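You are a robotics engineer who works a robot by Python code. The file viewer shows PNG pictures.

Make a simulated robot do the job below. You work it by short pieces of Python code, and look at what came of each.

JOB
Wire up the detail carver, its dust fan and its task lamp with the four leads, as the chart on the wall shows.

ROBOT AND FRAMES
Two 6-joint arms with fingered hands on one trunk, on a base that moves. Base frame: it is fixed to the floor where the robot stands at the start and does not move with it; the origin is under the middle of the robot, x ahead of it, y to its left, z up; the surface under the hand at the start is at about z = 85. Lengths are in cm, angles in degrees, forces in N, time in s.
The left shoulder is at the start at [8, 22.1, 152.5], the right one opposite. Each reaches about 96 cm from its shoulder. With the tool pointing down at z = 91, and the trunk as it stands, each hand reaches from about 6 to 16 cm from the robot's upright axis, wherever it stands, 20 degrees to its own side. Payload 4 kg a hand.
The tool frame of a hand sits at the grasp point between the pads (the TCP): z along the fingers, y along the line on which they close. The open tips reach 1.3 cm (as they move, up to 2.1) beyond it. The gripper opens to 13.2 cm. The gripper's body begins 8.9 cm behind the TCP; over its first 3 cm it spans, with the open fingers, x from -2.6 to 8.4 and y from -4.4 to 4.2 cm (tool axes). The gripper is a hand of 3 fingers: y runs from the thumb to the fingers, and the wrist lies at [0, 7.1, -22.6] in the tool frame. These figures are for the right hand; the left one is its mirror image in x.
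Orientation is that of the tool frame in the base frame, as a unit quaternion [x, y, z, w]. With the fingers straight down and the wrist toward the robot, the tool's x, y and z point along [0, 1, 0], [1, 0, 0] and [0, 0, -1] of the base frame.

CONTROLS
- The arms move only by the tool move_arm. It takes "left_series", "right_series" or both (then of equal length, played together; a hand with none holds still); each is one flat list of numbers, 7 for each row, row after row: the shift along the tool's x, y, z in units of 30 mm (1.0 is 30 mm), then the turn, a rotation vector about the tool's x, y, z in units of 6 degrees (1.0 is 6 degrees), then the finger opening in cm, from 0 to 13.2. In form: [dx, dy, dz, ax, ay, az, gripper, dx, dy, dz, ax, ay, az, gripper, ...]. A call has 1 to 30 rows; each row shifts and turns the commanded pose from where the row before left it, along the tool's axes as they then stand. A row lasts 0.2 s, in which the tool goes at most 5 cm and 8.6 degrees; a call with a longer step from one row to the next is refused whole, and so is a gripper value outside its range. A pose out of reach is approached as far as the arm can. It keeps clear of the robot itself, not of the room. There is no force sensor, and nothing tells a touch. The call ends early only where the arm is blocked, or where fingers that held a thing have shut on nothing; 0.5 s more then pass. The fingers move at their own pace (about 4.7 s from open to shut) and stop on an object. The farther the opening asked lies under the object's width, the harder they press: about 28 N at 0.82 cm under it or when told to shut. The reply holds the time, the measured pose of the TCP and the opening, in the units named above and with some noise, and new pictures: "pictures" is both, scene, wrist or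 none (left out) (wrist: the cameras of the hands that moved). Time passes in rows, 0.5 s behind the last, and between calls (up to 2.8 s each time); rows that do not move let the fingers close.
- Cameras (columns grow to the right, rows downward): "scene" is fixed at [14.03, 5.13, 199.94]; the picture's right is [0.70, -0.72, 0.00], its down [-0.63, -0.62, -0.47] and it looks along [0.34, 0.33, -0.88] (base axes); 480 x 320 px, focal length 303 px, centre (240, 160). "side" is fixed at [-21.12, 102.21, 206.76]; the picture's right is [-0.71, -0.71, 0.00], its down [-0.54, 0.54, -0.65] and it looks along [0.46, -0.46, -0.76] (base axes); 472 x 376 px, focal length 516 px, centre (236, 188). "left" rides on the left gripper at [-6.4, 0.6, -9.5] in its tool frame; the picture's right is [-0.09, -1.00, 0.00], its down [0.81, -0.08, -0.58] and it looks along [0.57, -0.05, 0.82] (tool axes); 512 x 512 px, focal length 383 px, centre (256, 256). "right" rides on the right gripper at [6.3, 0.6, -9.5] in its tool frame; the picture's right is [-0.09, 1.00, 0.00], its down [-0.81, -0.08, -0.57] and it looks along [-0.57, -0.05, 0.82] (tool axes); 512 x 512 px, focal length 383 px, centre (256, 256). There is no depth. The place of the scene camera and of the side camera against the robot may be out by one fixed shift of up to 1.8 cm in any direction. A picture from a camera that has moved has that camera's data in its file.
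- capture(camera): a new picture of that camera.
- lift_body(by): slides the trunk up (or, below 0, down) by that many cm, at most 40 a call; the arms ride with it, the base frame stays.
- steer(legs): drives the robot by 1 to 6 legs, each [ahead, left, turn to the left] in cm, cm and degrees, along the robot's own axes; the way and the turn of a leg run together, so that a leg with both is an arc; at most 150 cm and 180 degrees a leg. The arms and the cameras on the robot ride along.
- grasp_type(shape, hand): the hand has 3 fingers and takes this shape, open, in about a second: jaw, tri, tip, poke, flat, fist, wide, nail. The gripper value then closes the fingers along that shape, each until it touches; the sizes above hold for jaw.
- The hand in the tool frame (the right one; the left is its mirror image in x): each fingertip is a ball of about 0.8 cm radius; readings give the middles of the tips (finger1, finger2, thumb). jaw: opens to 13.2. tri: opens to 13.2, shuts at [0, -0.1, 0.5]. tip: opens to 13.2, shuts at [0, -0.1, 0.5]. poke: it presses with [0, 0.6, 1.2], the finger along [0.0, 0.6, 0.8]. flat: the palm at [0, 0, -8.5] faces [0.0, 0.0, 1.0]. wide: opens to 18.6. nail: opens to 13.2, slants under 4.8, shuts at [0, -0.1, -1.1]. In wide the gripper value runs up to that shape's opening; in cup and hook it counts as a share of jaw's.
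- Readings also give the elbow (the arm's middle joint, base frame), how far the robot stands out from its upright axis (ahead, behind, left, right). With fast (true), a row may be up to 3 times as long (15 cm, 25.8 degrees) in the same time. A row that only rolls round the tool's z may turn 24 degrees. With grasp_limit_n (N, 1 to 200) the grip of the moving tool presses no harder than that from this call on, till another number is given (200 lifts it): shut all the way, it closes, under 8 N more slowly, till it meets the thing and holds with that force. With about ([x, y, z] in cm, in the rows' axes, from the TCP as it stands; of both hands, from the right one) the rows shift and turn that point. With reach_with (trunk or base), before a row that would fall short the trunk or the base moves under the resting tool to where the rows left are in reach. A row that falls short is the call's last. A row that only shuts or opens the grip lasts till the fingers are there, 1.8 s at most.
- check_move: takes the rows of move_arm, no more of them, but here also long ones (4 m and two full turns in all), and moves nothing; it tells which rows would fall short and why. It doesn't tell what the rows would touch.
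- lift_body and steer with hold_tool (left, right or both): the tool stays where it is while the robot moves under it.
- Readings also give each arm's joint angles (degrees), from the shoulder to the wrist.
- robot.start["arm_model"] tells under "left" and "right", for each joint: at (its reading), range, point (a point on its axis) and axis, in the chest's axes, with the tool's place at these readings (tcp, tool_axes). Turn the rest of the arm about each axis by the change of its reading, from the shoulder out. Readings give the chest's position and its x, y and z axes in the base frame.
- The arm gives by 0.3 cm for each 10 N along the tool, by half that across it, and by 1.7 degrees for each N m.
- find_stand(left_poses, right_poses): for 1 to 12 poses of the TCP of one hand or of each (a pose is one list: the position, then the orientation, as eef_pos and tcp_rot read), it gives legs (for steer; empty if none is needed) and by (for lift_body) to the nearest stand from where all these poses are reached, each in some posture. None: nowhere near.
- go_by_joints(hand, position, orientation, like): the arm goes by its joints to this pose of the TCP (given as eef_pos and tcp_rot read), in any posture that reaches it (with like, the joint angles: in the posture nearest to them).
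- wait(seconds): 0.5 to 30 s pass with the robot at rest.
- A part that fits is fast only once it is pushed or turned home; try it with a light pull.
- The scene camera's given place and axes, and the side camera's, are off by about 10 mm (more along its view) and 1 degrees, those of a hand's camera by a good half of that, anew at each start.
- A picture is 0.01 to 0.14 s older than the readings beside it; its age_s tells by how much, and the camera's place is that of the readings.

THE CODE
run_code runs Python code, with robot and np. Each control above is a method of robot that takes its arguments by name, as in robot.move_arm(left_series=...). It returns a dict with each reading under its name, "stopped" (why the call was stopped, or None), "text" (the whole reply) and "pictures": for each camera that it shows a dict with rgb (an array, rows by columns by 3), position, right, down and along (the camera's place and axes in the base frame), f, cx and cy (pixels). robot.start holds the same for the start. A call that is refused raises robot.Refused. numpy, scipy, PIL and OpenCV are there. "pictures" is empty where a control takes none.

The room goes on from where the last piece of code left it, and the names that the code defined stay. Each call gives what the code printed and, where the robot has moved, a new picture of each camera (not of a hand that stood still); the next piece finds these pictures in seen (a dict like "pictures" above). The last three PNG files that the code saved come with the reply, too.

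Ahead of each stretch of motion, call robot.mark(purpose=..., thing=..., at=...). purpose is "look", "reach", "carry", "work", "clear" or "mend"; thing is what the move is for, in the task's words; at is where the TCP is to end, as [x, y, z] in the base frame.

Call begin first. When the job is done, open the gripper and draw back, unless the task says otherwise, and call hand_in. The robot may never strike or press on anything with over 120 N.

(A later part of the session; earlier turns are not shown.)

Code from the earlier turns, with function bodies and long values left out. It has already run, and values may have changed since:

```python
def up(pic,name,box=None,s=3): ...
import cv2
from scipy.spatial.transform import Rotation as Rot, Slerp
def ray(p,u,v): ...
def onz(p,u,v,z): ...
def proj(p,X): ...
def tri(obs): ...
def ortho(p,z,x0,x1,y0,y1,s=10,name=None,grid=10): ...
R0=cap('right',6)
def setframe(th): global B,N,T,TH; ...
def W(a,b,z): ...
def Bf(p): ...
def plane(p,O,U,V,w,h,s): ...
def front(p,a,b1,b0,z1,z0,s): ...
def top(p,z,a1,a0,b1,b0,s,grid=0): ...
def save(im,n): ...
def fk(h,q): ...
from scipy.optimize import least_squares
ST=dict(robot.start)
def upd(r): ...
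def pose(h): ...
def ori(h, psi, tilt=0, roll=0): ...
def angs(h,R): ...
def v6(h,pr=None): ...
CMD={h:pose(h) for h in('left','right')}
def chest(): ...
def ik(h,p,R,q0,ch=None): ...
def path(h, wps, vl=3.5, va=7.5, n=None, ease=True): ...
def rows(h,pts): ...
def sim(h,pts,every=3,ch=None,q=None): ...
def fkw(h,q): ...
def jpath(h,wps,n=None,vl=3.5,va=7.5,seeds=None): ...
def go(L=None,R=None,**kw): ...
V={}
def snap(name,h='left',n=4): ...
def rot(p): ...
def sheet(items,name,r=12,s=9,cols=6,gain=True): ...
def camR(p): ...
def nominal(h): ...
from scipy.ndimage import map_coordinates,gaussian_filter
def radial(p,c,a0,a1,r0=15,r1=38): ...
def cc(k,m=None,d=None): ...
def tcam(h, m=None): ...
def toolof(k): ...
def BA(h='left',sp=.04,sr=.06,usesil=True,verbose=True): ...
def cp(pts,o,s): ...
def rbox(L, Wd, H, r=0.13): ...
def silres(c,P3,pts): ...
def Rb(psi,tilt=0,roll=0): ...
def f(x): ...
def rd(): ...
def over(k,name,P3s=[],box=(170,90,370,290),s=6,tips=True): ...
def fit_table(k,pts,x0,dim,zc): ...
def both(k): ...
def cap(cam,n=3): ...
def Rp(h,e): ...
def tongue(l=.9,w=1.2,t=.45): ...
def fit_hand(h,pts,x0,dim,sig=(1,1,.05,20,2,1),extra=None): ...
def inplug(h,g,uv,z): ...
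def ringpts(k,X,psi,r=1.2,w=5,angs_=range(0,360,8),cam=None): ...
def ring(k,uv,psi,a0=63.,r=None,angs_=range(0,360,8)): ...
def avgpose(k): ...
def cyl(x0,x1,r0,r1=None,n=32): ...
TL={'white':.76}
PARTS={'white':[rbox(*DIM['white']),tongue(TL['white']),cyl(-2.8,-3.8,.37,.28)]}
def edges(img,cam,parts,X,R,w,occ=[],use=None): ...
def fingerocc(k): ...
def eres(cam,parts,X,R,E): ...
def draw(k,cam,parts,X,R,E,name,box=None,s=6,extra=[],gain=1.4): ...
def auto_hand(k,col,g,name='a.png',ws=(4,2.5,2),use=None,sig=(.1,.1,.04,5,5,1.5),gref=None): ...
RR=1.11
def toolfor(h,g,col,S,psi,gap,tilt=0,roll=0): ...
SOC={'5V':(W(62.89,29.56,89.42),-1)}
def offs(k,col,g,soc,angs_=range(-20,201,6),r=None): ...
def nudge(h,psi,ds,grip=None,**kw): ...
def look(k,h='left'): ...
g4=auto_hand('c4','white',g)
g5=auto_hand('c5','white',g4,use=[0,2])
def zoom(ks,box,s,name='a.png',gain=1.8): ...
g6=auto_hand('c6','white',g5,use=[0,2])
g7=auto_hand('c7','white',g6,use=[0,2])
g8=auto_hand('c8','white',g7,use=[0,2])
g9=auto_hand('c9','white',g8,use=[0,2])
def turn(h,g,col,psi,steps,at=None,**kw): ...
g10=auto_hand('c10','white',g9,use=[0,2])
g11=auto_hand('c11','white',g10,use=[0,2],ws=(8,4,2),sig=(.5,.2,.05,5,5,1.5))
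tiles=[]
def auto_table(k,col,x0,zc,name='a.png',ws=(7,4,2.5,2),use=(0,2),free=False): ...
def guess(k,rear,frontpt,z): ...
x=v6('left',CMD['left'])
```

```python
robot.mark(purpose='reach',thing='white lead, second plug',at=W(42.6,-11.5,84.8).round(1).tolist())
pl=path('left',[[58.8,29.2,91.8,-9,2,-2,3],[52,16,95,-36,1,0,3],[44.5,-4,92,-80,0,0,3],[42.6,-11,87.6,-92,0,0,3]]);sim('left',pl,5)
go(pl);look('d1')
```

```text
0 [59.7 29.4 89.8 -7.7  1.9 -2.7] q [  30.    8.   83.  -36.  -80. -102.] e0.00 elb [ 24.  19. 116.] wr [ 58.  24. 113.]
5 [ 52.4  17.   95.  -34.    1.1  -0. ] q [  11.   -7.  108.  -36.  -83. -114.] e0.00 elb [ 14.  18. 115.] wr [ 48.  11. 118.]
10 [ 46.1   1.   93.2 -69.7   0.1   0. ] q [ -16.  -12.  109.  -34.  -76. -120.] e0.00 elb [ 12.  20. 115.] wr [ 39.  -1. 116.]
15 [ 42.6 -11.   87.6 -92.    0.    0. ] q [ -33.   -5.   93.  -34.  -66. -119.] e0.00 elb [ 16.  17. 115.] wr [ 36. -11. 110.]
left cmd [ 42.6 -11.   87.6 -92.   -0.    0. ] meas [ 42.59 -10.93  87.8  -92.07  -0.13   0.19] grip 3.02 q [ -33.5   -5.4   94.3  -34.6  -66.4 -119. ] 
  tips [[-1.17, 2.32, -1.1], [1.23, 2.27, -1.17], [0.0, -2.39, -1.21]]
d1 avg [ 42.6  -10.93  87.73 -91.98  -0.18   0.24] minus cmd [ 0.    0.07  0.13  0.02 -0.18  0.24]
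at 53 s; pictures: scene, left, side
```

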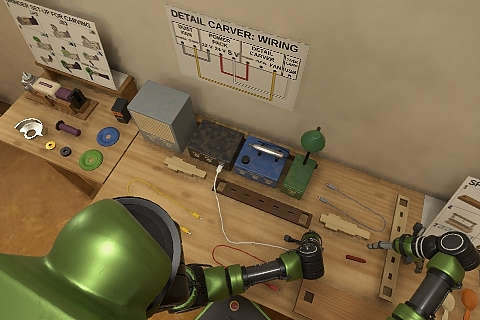

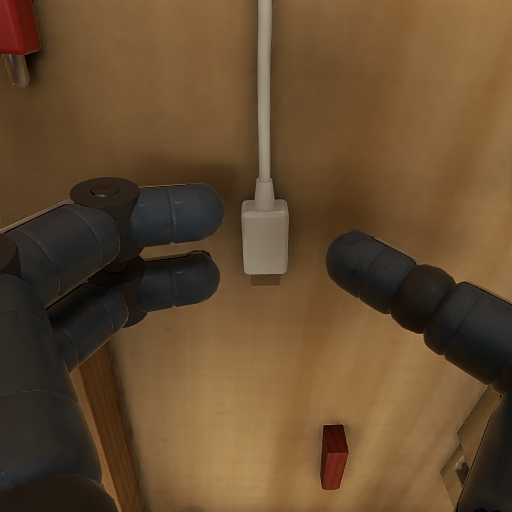

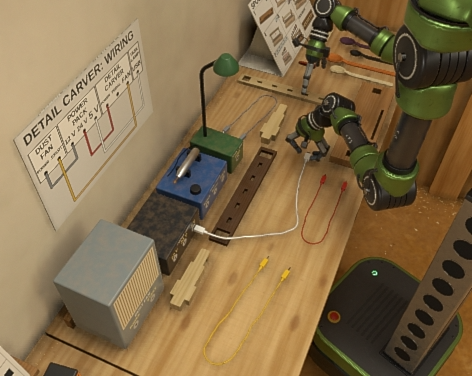

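```python
ZC={'white':85.84}
pw=auto_table('d1','white',guess('d1',(265,212),(265.5,274),86.39),85.84)
def grasp_pose(h,pw,zc,fwd=2.15,yaw=8,tilt=4,roll=-.5,ztcp=84.75,lat=.09):
    sg=1 if h=='left' else -1
    R=ori(h,pw[2]-sg*yaw,tilt,sg*roll);Rq=Rb(pw[2])
    mid=W(pw[0],pw[1],zc)-Rq[:,0]*fwd-sg*Rq[:,1]*lat    # where the point (0,0,-1.1) of the tool is to be
    p=mid-R@[0,0,-1.1];p[2]=ztcp;return v6(h,(p,R))
x=grasp_pose('left',pw,85.84,2.2);print(x)
x[:3]-=[.04,.05,.28]
x1=x.copy();x1[2]+=1.6
go(path('left',[np.r_[x1,3],np.r_[x,3]],vl=1.5));look('d2')
auto_table('d2','white',pw,85.84,None);gd=auto_hand('d2','white',[2.18,-.4,-.95,8,-4,.4],ws=(7,4,2),sig=(1,1,.1,10,.5,.5),use=(0,2))
```

```text
table plug [ 42.72 -13.77 -85.56  -0.     0.  ] n 164 med 0.29
[ 42.45 -11.66  84.75 -93.56   4.    -0.5 ]
left cmd [ 42.41 -11.71  84.47 -93.56   4.    -0.5 ] meas [ 42.66 -11.75  84.82 -93.46   3.82  -0.2 ] grip 3.04 q [ -32.2   -5.4   89.3  -33.   -58.1 -116.9] 
  tips [[-1.17, 2.32, -1.1], [1.23, 2.27, -1.17], [-0.01, -2.42, -1.23]]
d2 avg [ 42.74 -11.7   84.82 -93.4    3.82  -0.1 ] minus cmd [ 0.33  0.01  0.35  0.16 -0.18  0.4 ]
table plug [ 42.76 -13.66 -85.47  -0.     0.  ] n 194 med 0.3
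inhand [ 2.03 -0.13 -0.86  7.95 -4.68  0.48] tip [ 2.82 -0.24 -0.8 ] n 194 med 0.22
at 54 s; pictures: scene, left, side, a.png
```

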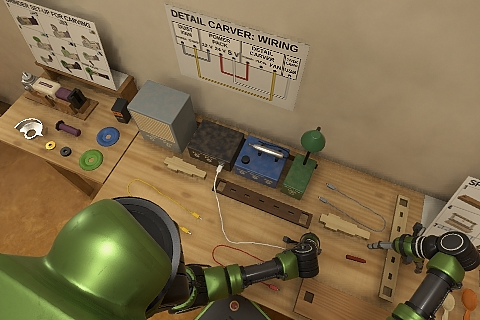

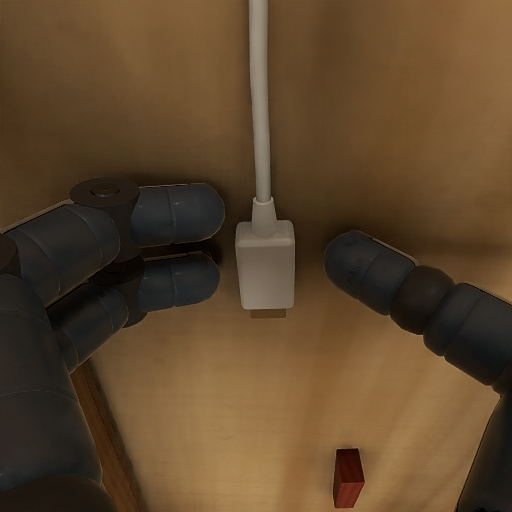

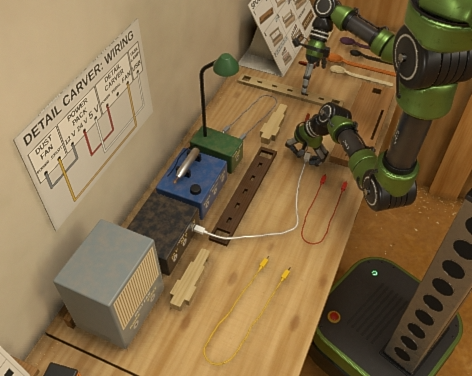

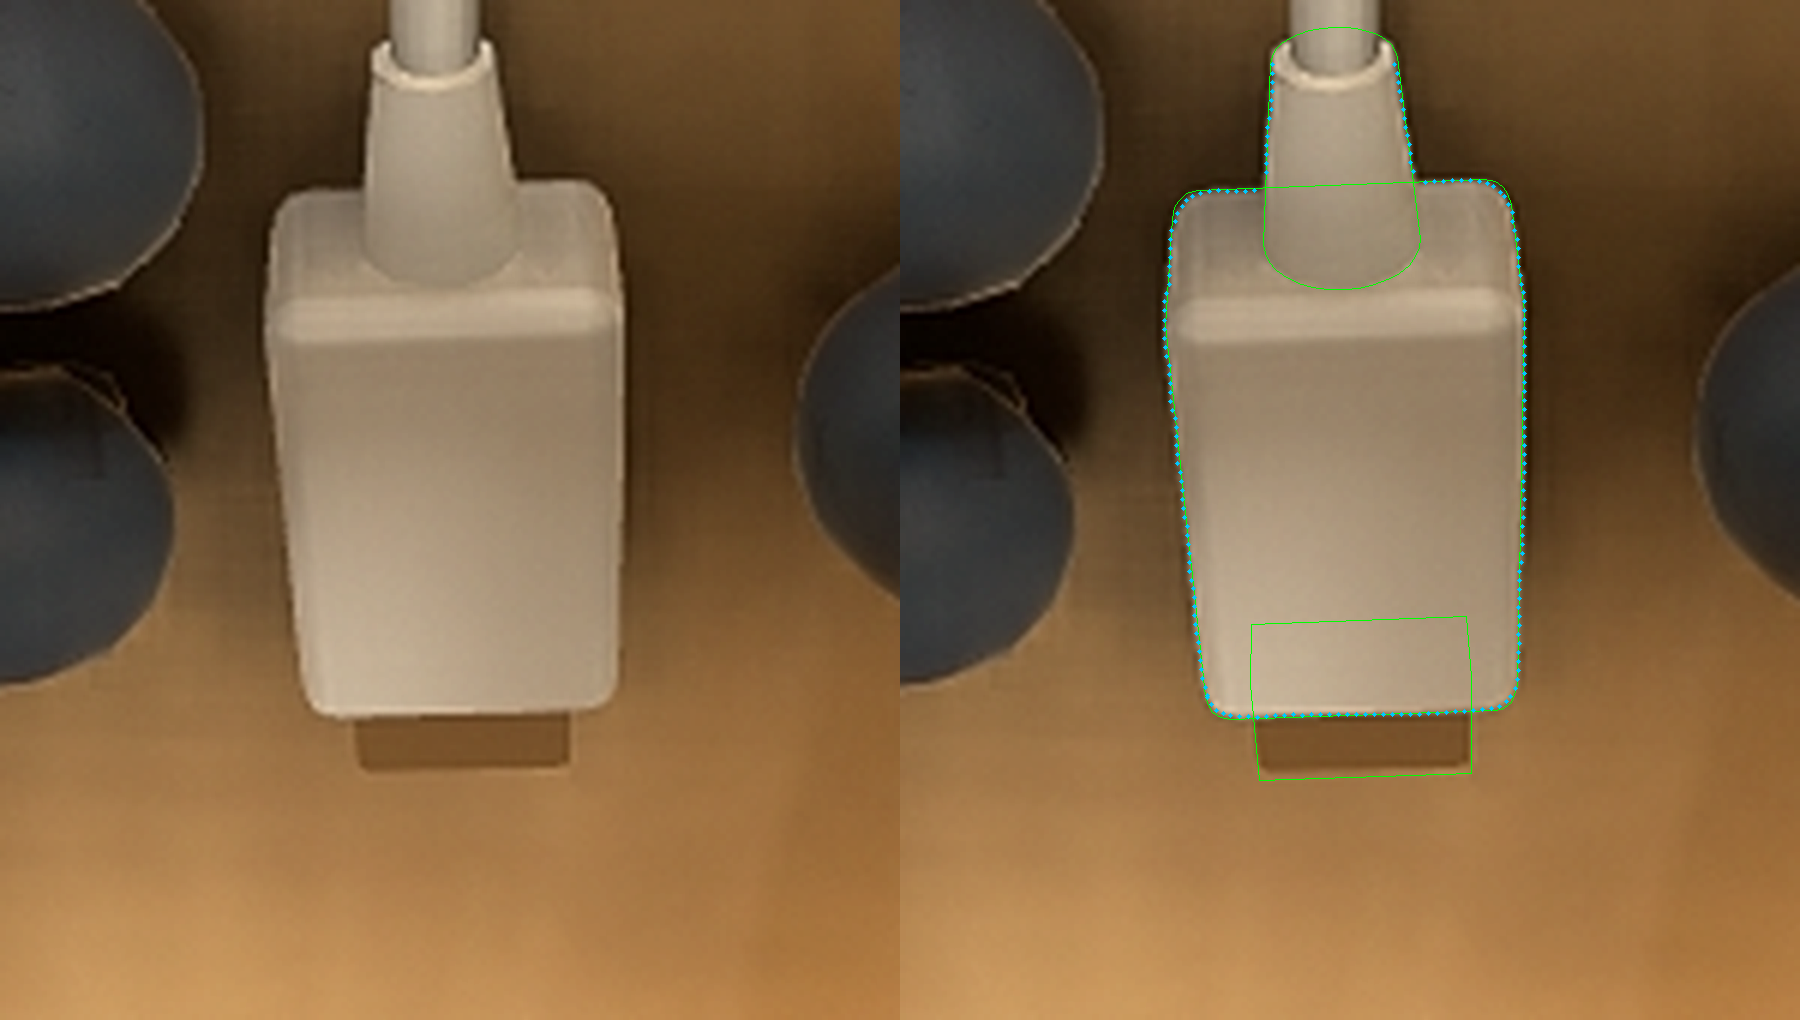

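```python
x=v6('left',CMD['left'])+[-.17,.15,0,0,0,0]
go([np.r_[x,3],np.r_[x,0],np.r_[x,0]],grasp_limit_n=6);look('d3')
gd=auto_hand('d3','white',[2.16,-.39,-.88,8.5,-4.5,.6],ws=(7,4,2),sig=(1,1,.1,10,1,1),use=(0,2))
```

```text
left cmd [ 42.24 -11.56  84.47 -93.56   4.    -0.5 ] meas [ 42.55 -11.67  84.71 -93.47   3.85  -0.04] grip 1.2 q [ -32.3   -5.8   89.6  -33.1  -58.  -116.8] 
  tips [[-1.21, 1.05, -1.07], [1.11, 1.3, -1.11], [-0.05, -1.55, -1.26]]
d3 avg [ 42.56 -11.66  84.78 -93.47   3.83   0.  ] minus cmd [ 0.32 -0.1   0.31  0.09 -0.17  0.5 ]
inhand [ 2.11 -0.43 -0.9   8.92 -5.06  1.03] tip [ 2.9  -0.56 -0.83] n 95 med 0.2
at 56 s; pictures: scene, left, side, a.png
```

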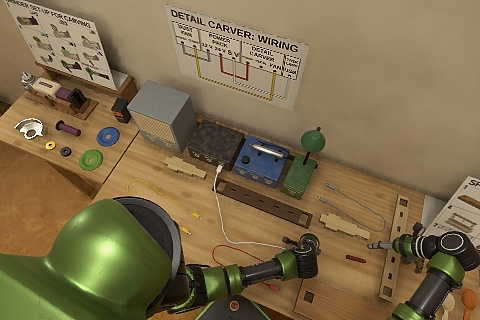

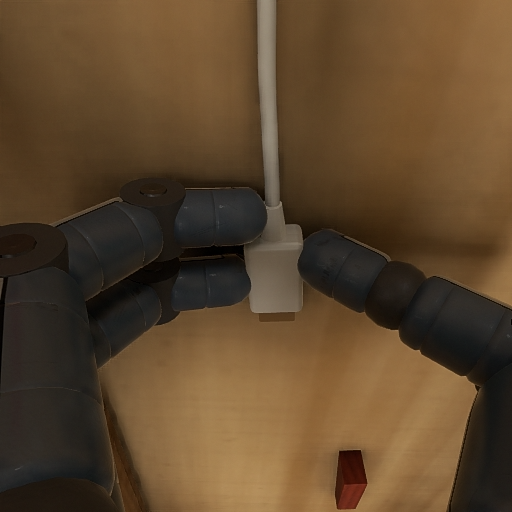

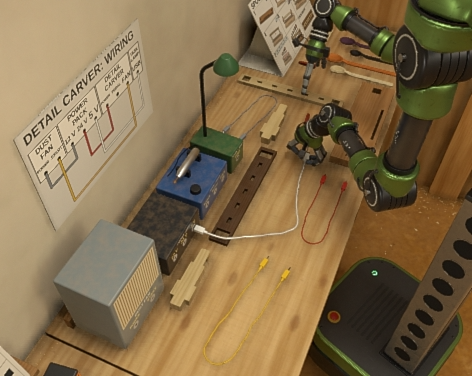

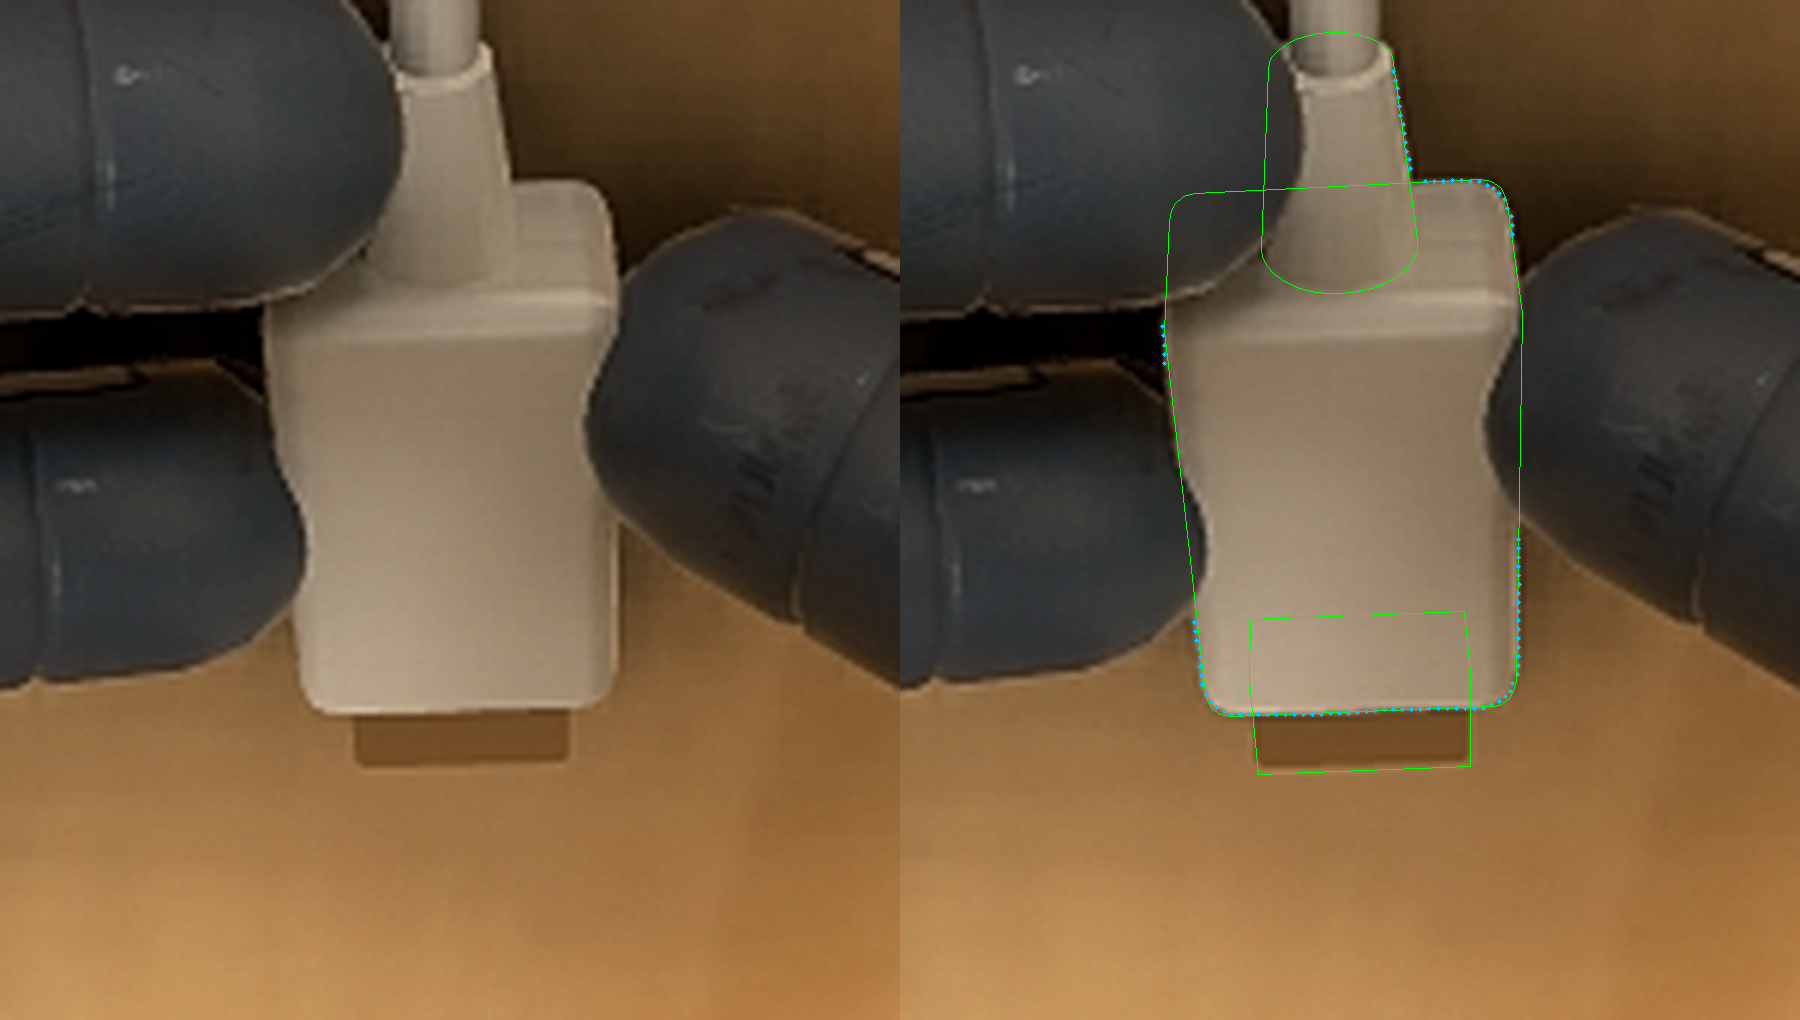

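```python
def ringyaw(k,uv,a0,angs_=range(0,360,5),rng=np.arange(-10,6.1,1)):
    es=[ring(k,uv,p,a0,RR,angs_) for p in rng];i=int(np.argmin([e[2] for e in es]));print(k,'yaw',rng[i],Bf(es[i][0]),np.array([e[2] for e in es])*1000);return es[i][0],rng[i]
X,ps=ringyaw('a3',(243.3,355.7),62.2);ringyaw('a3',(375.85,316.8),62.8)
SOC['USB']=(X,-6)
BIAS=np.array([0,0,-.02,0,1.1,-.8])
g=gd+BIAS
x=toolfor('left',g,'white',*SOC['USB'],2.0)+[0,0,.3,0,0,0];print(x)
robot.mark(purpose='carry',thing='white lead to the task lamp USB socket',at=W(*x[:3]).round(1).tolist())
def carry(h,wps,vl=3,va=6):
    x0=v6(h,CMD[h]);pre=[np.r_[x0+[0,0,dz,0,0,0],0] for dz in(.6,1.4,2.3)]
    keep=CMD[h];CMD[h]=(W(*pre[-1][:3]),keep[1]);p=path(h,[list(w)+[0] for w in wps],vl=vl,va=va);CMD[h]=keep
    return np.vstack([pre,p])
pl=carry('left',[[45,-10,91,-78,4,0],[52,-3.5,91.5,-32,4,0],x]);sim('left',pl,5)
go(pl);look('d4')
g4=auto_hand('d4','white',gd,use=(0,2));ringyaw('d4',proj(cc('d4'),X),62.1,range(-30,211,4));offs('d4','white',g4+BIAS,'USB');
```

```text
a3 yaw -4.0 [61.92 -0.2  89.41] [31.65 24.77 18.72 14.24 10.13  5.09  4.59  8.41 14.64 20.6  28.49 33.95 41.19 46.67 54.37 20.4  62.16]
a3 yaw 0.0 [62.78  9.52 89.34] [37.72 31.97 31.78 26.61 23.04 17.48 14.06  8.73  6.22  3.7   3.65  9.22 13.68 18.18 23.5  27.7  34.06]
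[ 57.05   0.21  88.64 -14.93   3.95   0.39]
0 [ 42.2 -11.6  85.1 -93.6   4.   -0.5] q [ -31.   -6.   90.  -32.  -58. -118.] e0.00 elb [ 15.  17. 115.] wr [ 35. -10. 108.]
5 [ 44.7 -10.2  90.9 -79.8   4.   -0. ] q [ -29.   -5.   99.  -34.  -72. -113.] e0.00 elb [ 16.  17. 115.] wr [ 37. -10. 113.]
10 [ 48.9  -6.5  91.4 -50.4   4.    0. ] q [-23.   0.  94. -39. -87. -94.] e0.00 elb [ 18.  15. 115.] wr [ 42. -10. 114.]
15 [ 55.   -1.2  90.  -21.1   4.    0.2] q [-13.   8.  82. -40. -96. -77.] e0.00 elb [ 23.  12. 116.] wr [ 51.  -7. 113.]
17 [ 57.    0.2  88.6 -14.9   4.    0.4] q [-10.  11.  76. -40. -96. -73.] e0.00 elb [ 25.  11. 117.] wr [ 54.  -6. 111.]
left cmd [ 57.05   0.21  88.64 -14.93   3.95   0.39] meas [ 57.26   0.29  88.79 -14.96   3.95   0.8 ] grip 1.15 q [-10.4  10.8  77.1 -40.  -96.3 -72.9] 
  tips [[-1.21, 1.05, -1.07], [1.11, 1.3, -1.11], [0.06, -1.48, -1.36]]
d4 avg [ 57.29   0.3   88.8  -15.01   4.04   0.77] minus cmd [ 0.24  0.09  0.16 -0.08  0.08  0.38]
inhand [ 2.1  -0.41 -0.9   8.55 -5.41  1.36] tip [ 2.88 -0.53 -0.83] n 91 med 0.19
d4 yaw -4.0 [62.   -0.18 89.33] [20.77 18.15 15.89 11.05  7.94  3.97  3.46  5.83  8.95 11.62 15.25 18.35 13.73 12.82 12.2  11.32 11.15]
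ring [61.99 -0.18 89.34] 0.007 37 tip-socket by size [-1.86  0.05  0.54] by map [-1.78  0.06  0.48] ang [-0.42 -0.21  0.71]
at 60 s; pictures: scene, left, side, a.png
```

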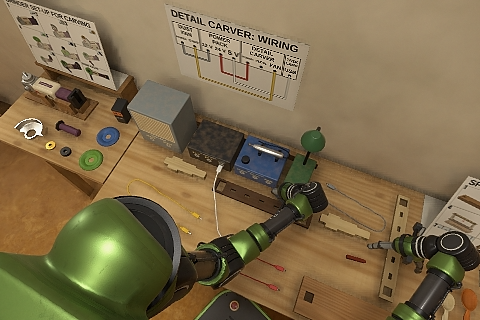

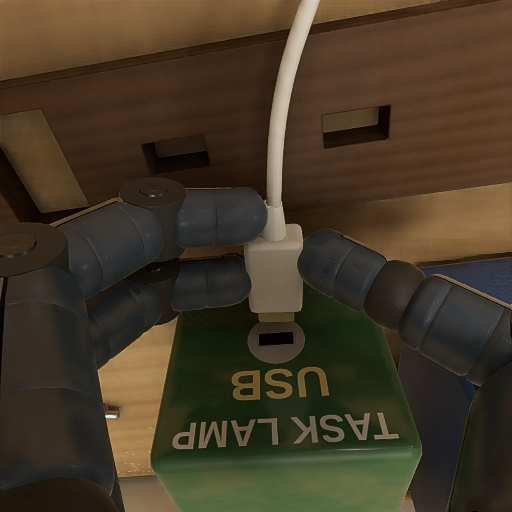

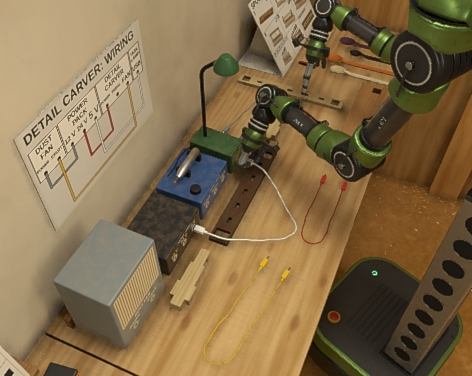

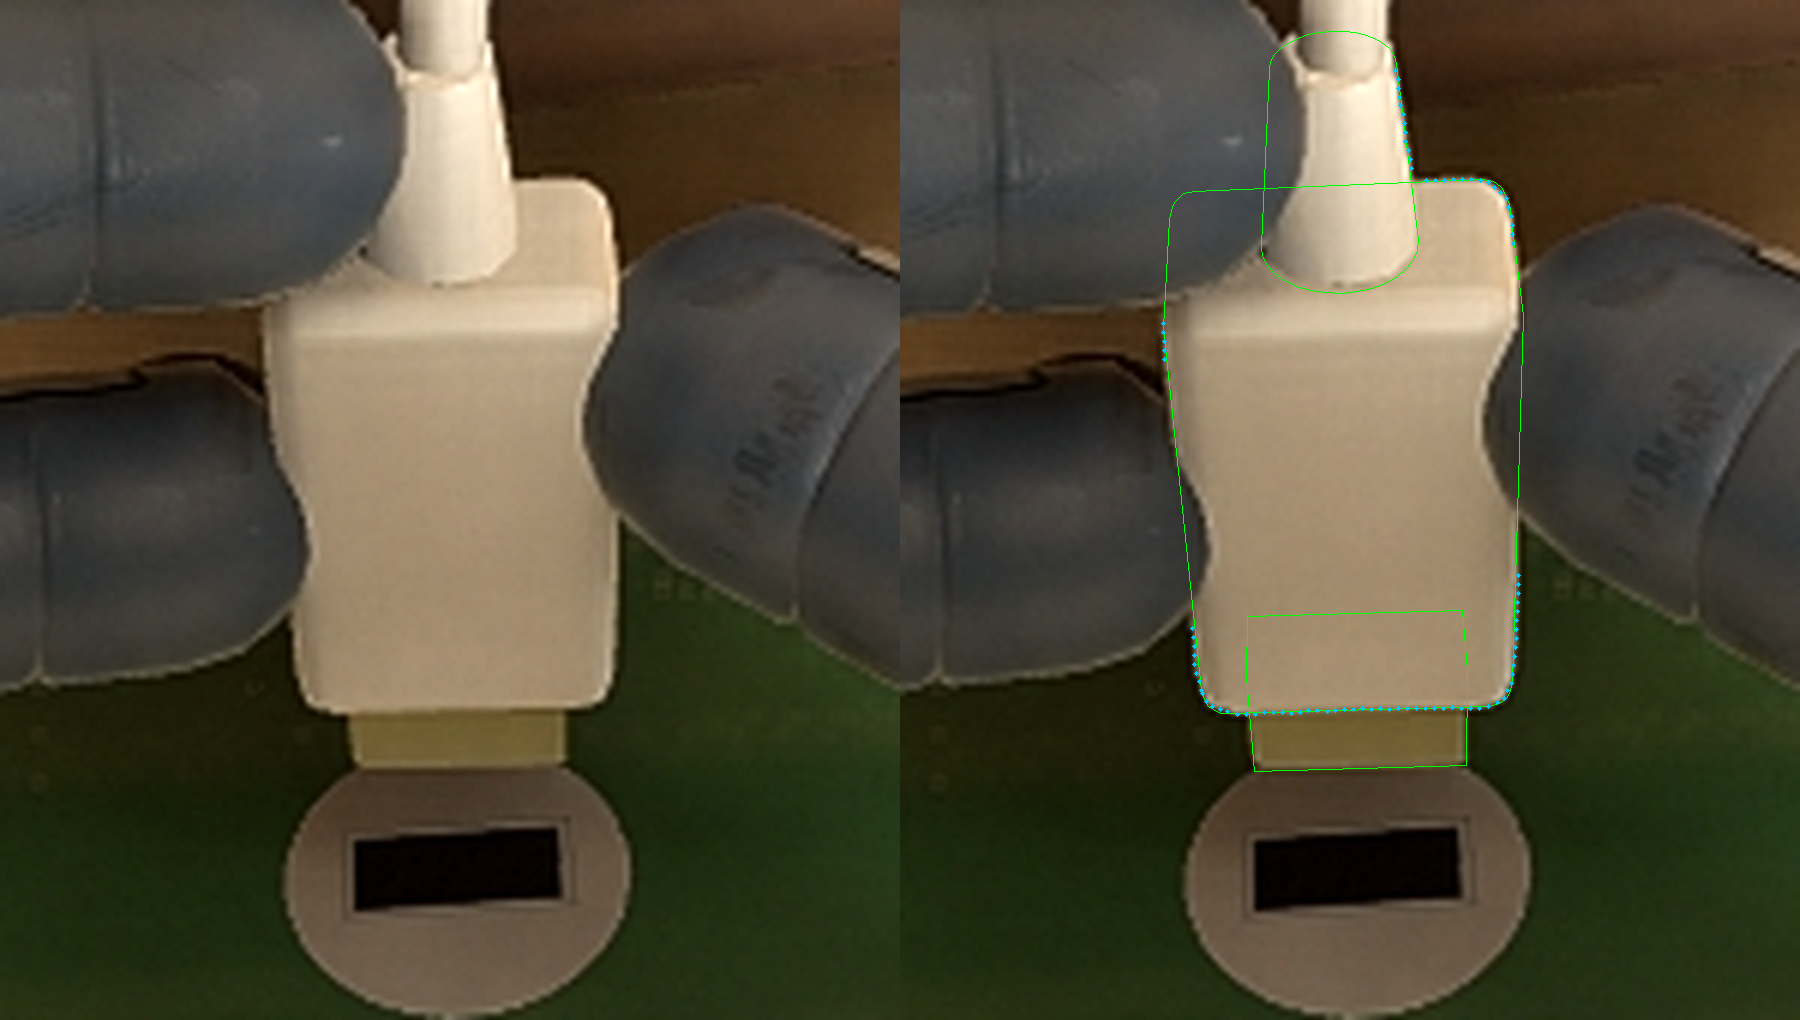

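```python
BIAS=np.array([0,0,-.02,-.3,.8,-.2])
SOC['USB']=(W(61.97,-.19,89.37),-4.5)
def offs(k,col,g,soc,angs_=range(-20,201,6),r=None):
    h=V[k]['h'];S,psi=SOC[soc];X,uv,e,n=ring(k,proj(cc(k),S),psi,Bf(S)[0],r or RR,angs_)
    P_,R_=toolof(k);Rw=R_@Rp(h,g[3:]);tip=P_+R_@g[:3]+Rw[:,0]*TL[col]
    o,d=ray(cc(k),*uv);X2=o+d*((S-o)@d)
    e_=Rot.from_matrix(Rb(psi).T@Rw).as_euler('ZYX',degrees=True)*[1,-1,1]
    print('ring',Bf(X),round(e,3),n,'tip-socket by size',Rb(psi).T@(tip-X),'by map',Rb(psi).T@(tip-X2),'ang',e_,'chest',ST['chest axes'][2])
    return np.r_[Rb(psi).T@(tip-(.65*X+.35*X2)),e_]
g=g4+BIAS;e=offs('d4','white',g,'USB')
robot.mark(purpose='work',thing='white plug into the lamp USB socket',at=W(59.6,0,88.3).round(1).tolist())
def approach(h,g,col,soc,e,gap):
    d=-e.copy();d[0]-=gap
    return turn(h,g,col,SOC[soc][1],[d*np.r_[a,[b]*5] for a,b in[(.3,.5),(.65,.9),(.9,1),(1,1)]])
approach('left',g,'white','USB',e,.35);look('d5')
g5=auto_hand('d5','white',g4,use=(0,2));e=offs('d5','white',g5+BIAS,'USB')
```

```text
ring [62.01 -0.18 89.33] 0.004 37 tip-socket by size [-1.88  0.1   0.54] by map [-1.83  0.1   0.51] ang [-2.22 -0.51  1.33] chest [0.0027, -0.0001, 1.0]
left cmd [ 58.55  -0.14  88.09 -12.62   4.69  -0.84] meas [ 58.7   -0.1   88.19 -12.84   4.79  -0.49] grip 1.15 q [ -9.4  13.2  73.  -38.8 -94.8 -70.4] 
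  tips [[-1.21, 1.05, -1.07], [1.11, 1.3, -1.11], [0.06, -1.48, -1.36]]
d5 avg [ 58.73  -0.08  88.11 -12.89   4.81  -0.5 ] minus cmd [ 0.18  0.06  0.02 -0.27  0.12  0.34]
inhand [ 2.09 -0.41 -0.9   8.52 -5.78  1.62] tip [ 2.87 -0.53 -0.82] n 91 med 0.19
ring [61.92 -0.18 89.29] 0.004 37 tip-socket by size [-0.35 -0.04 -0.09] by map [-0.34 -0.04 -0.1 ] ang [-0.25 -0.29  0.24] chest [0.0027, -0.0001, 1.0]
at 61 s; pictures: scene, left, side, a.png
```

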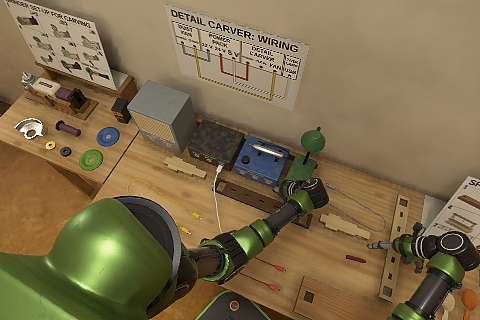

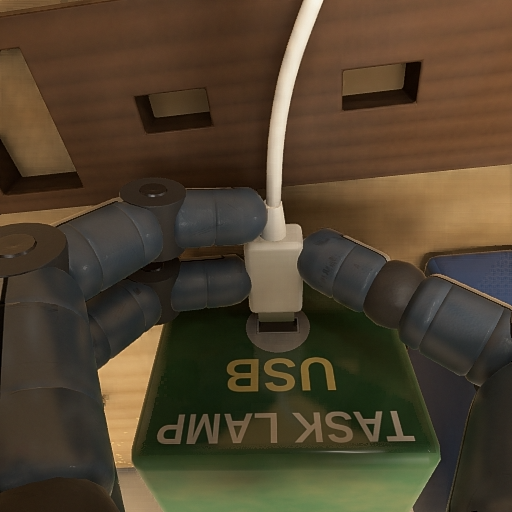

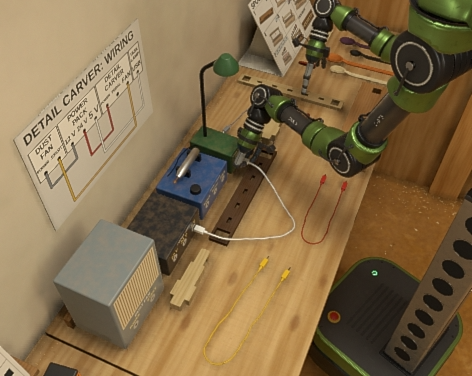

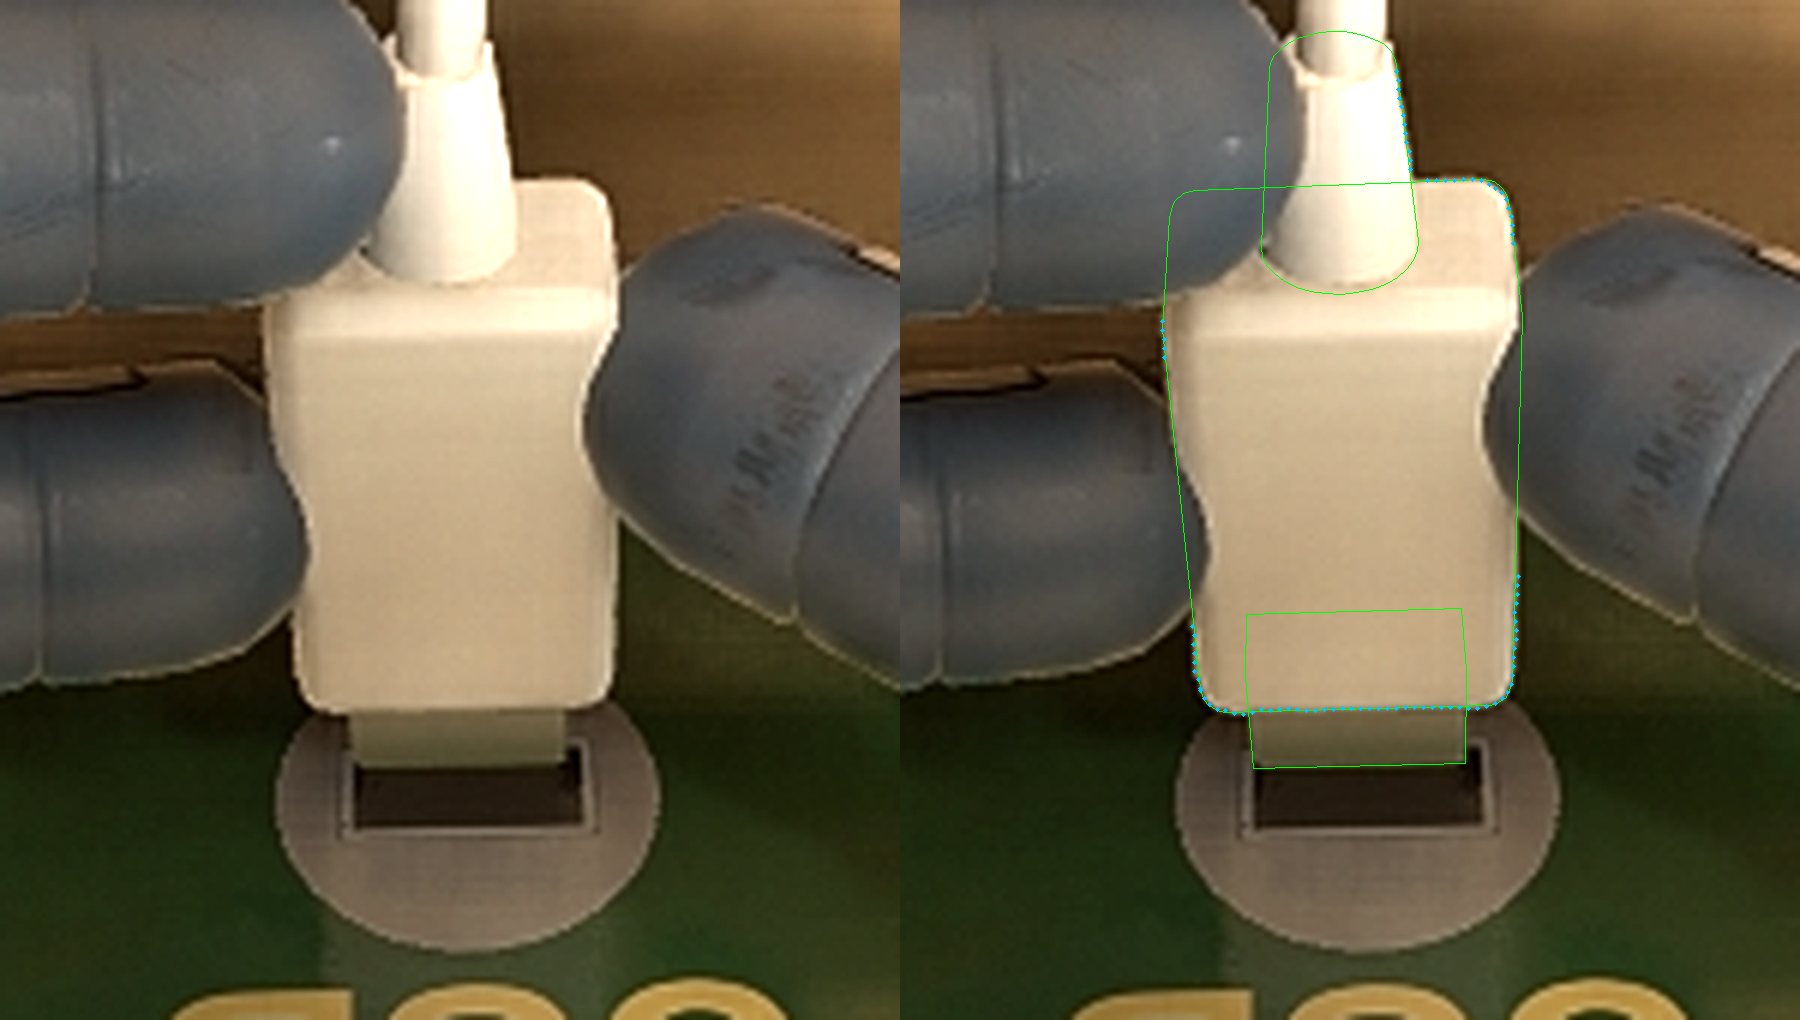

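```python
g=g5+BIAS
turn('left',g,'white',-4.5,[(.1,.04,.07),(.3,.04,.07),(.55,.04,.06),(.8,.04,.05),(1.0,.04,.04)],grasp_limit_n=10);look('d6')
g6=auto_hand('d6','white',g5,use=(0,2));e=offs('d6','white',g6+BIAS,'USB',range(20,161,5))
```

```text
left cmd [ 59.55  -0.18  88.13 -12.62   4.69  -0.84] meas [ 59.2    0.02  88.19 -12.96   4.57  -0.35] grip 1.05 q [ -8.9  14.1  71.7 -38.9 -94.4 -70.7] 
  tips [[-1.21, 0.95, -1.12], [1.14, 1.23, -0.99], [0.06, -1.48, -1.36]]
d6 avg [ 59.22   0.1   88.25 -12.92   4.65  -0.39] minus cmd [-0.33  0.28  0.13 -0.3  -0.05  0.45]
inhand [ 2.02 -0.34 -0.96  7.19 -3.84  2.82] tip [ 2.82 -0.44 -0.91] n 88 med 0.19
ring [61.97 -0.1  89.36] 0.003 29 tip-socket by size [0.01 0.02 0.05] by map [0.01 0.02 0.05] ang [-1.56  1.52  1.67] chest [0.0015, -0.0004, 1.0]
at 62 s; pictures: scene, left, side, a.png
```

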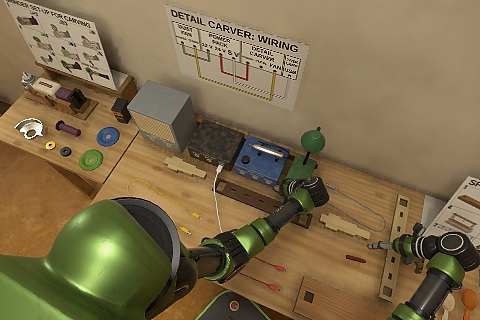

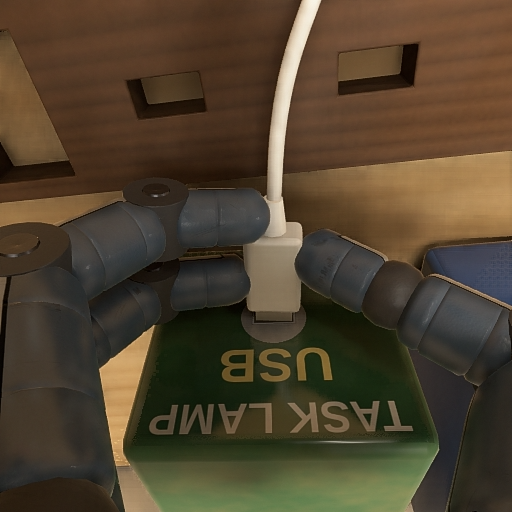

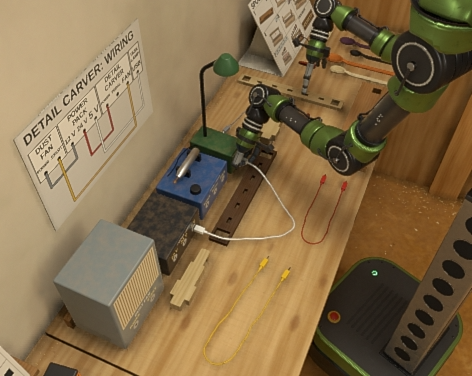

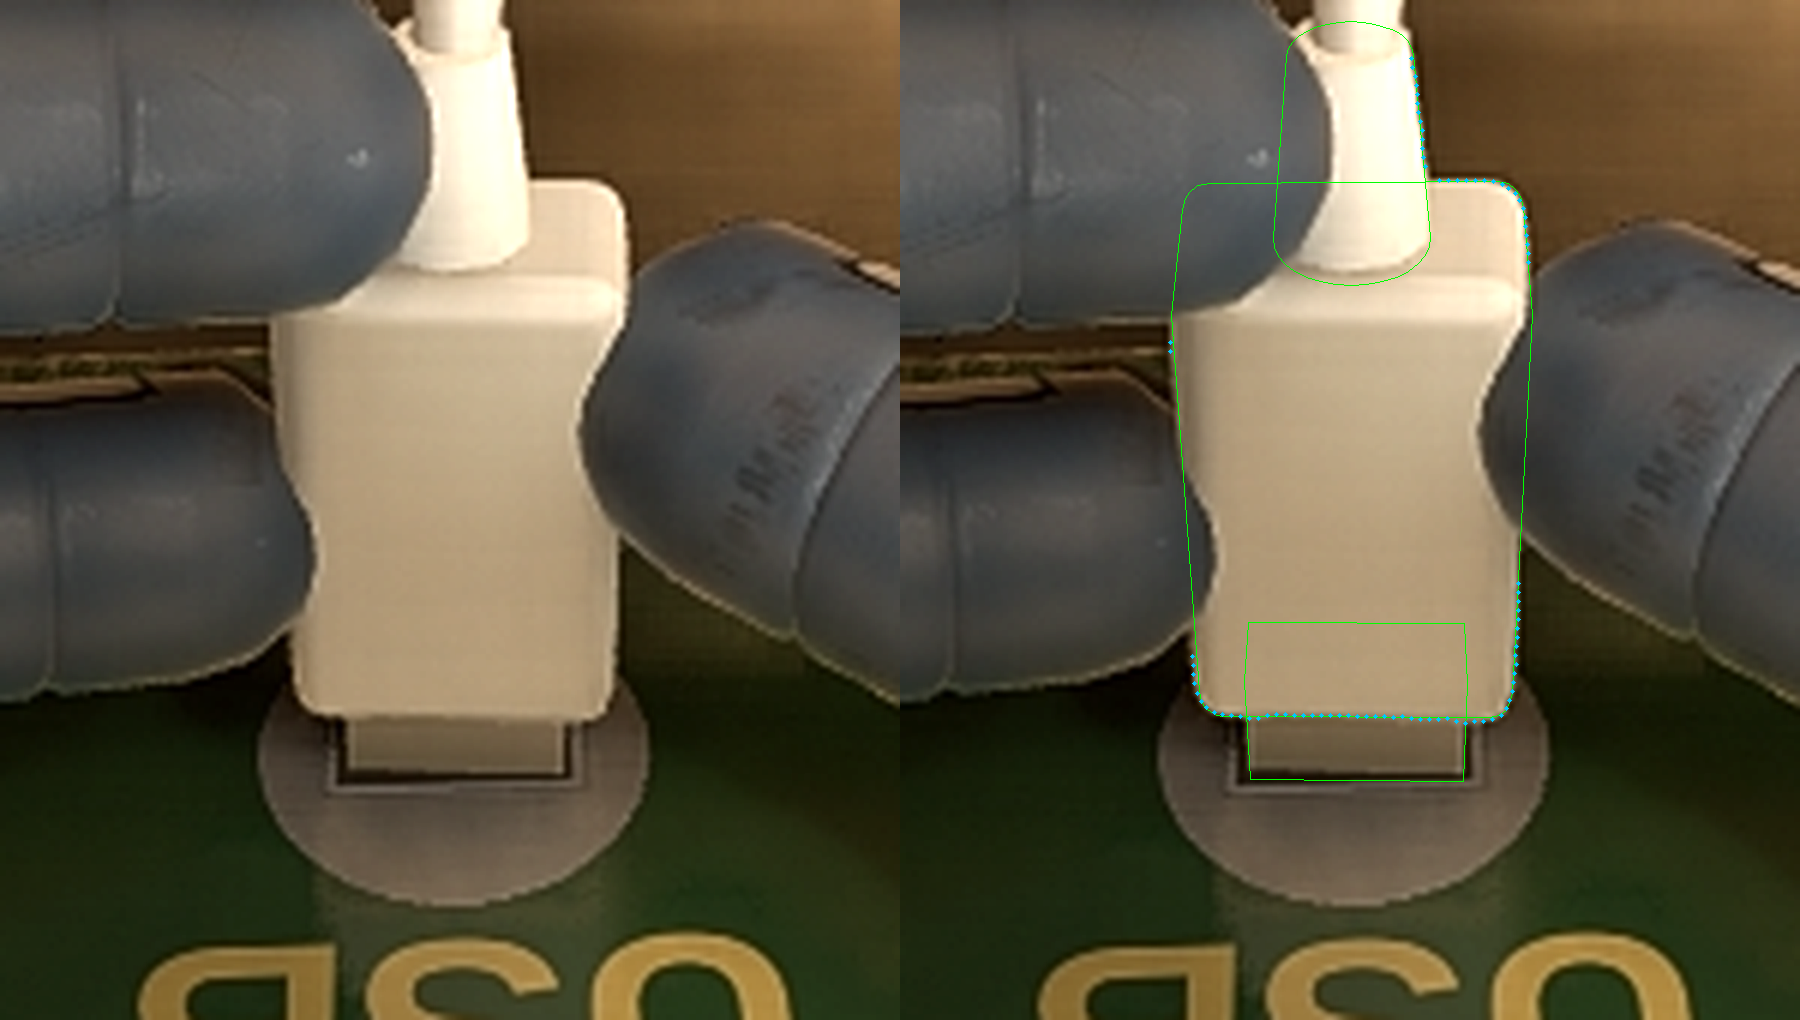

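```python
turn('left',g6,'white',-4.5,[(0,-.08,-.04,.4,0,-.8),(.04,-.15,-.08,.7,0,-1.5),(.14,-.17,-.1,.7,0,-1.5),(.26,-.18,-.1,.7,0,-1.5)]);look('d7')
g7=auto_hand('d7','white',g6,use=(0,2));e=offs('d7','white',g7+BIAS,'USB',range(25,156,5))
```

```text
left cmd [ 59.79  -0.45  88.03 -11.8    4.9   -2.33] meas [ 59.45  -0.24  88.08 -11.74   4.67  -1.9 ] grip 1.1 q [ -8.4  14.6  71.  -37.4 -94.1 -70.1] 
  tips [[-1.21, 0.95, -1.12], [1.17, 1.35, -1.09], [0.06, -1.48, -1.36]]
d7 avg [ 59.43  -0.15  88.01 -11.76   4.62  -1.9 ] minus cmd [-0.36  0.29 -0.02  0.04 -0.28  0.43]
inhand [ 1.97 -0.4  -1.08  8.36 -0.08  2.55] tip [ 2.76 -0.52 -1.08] n 100 med 0.22
ring [61.94 -0.13 89.28] 0.003 27 tip-socket by size [ 0.21 -0.01  0.04] by map [ 0.23 -0.01  0.02] ang [ 0.85  5.02 -0.18] chest [0.0009, -0.0003, 1.0]
at 63 s; pictures: scene, side, a.png
```

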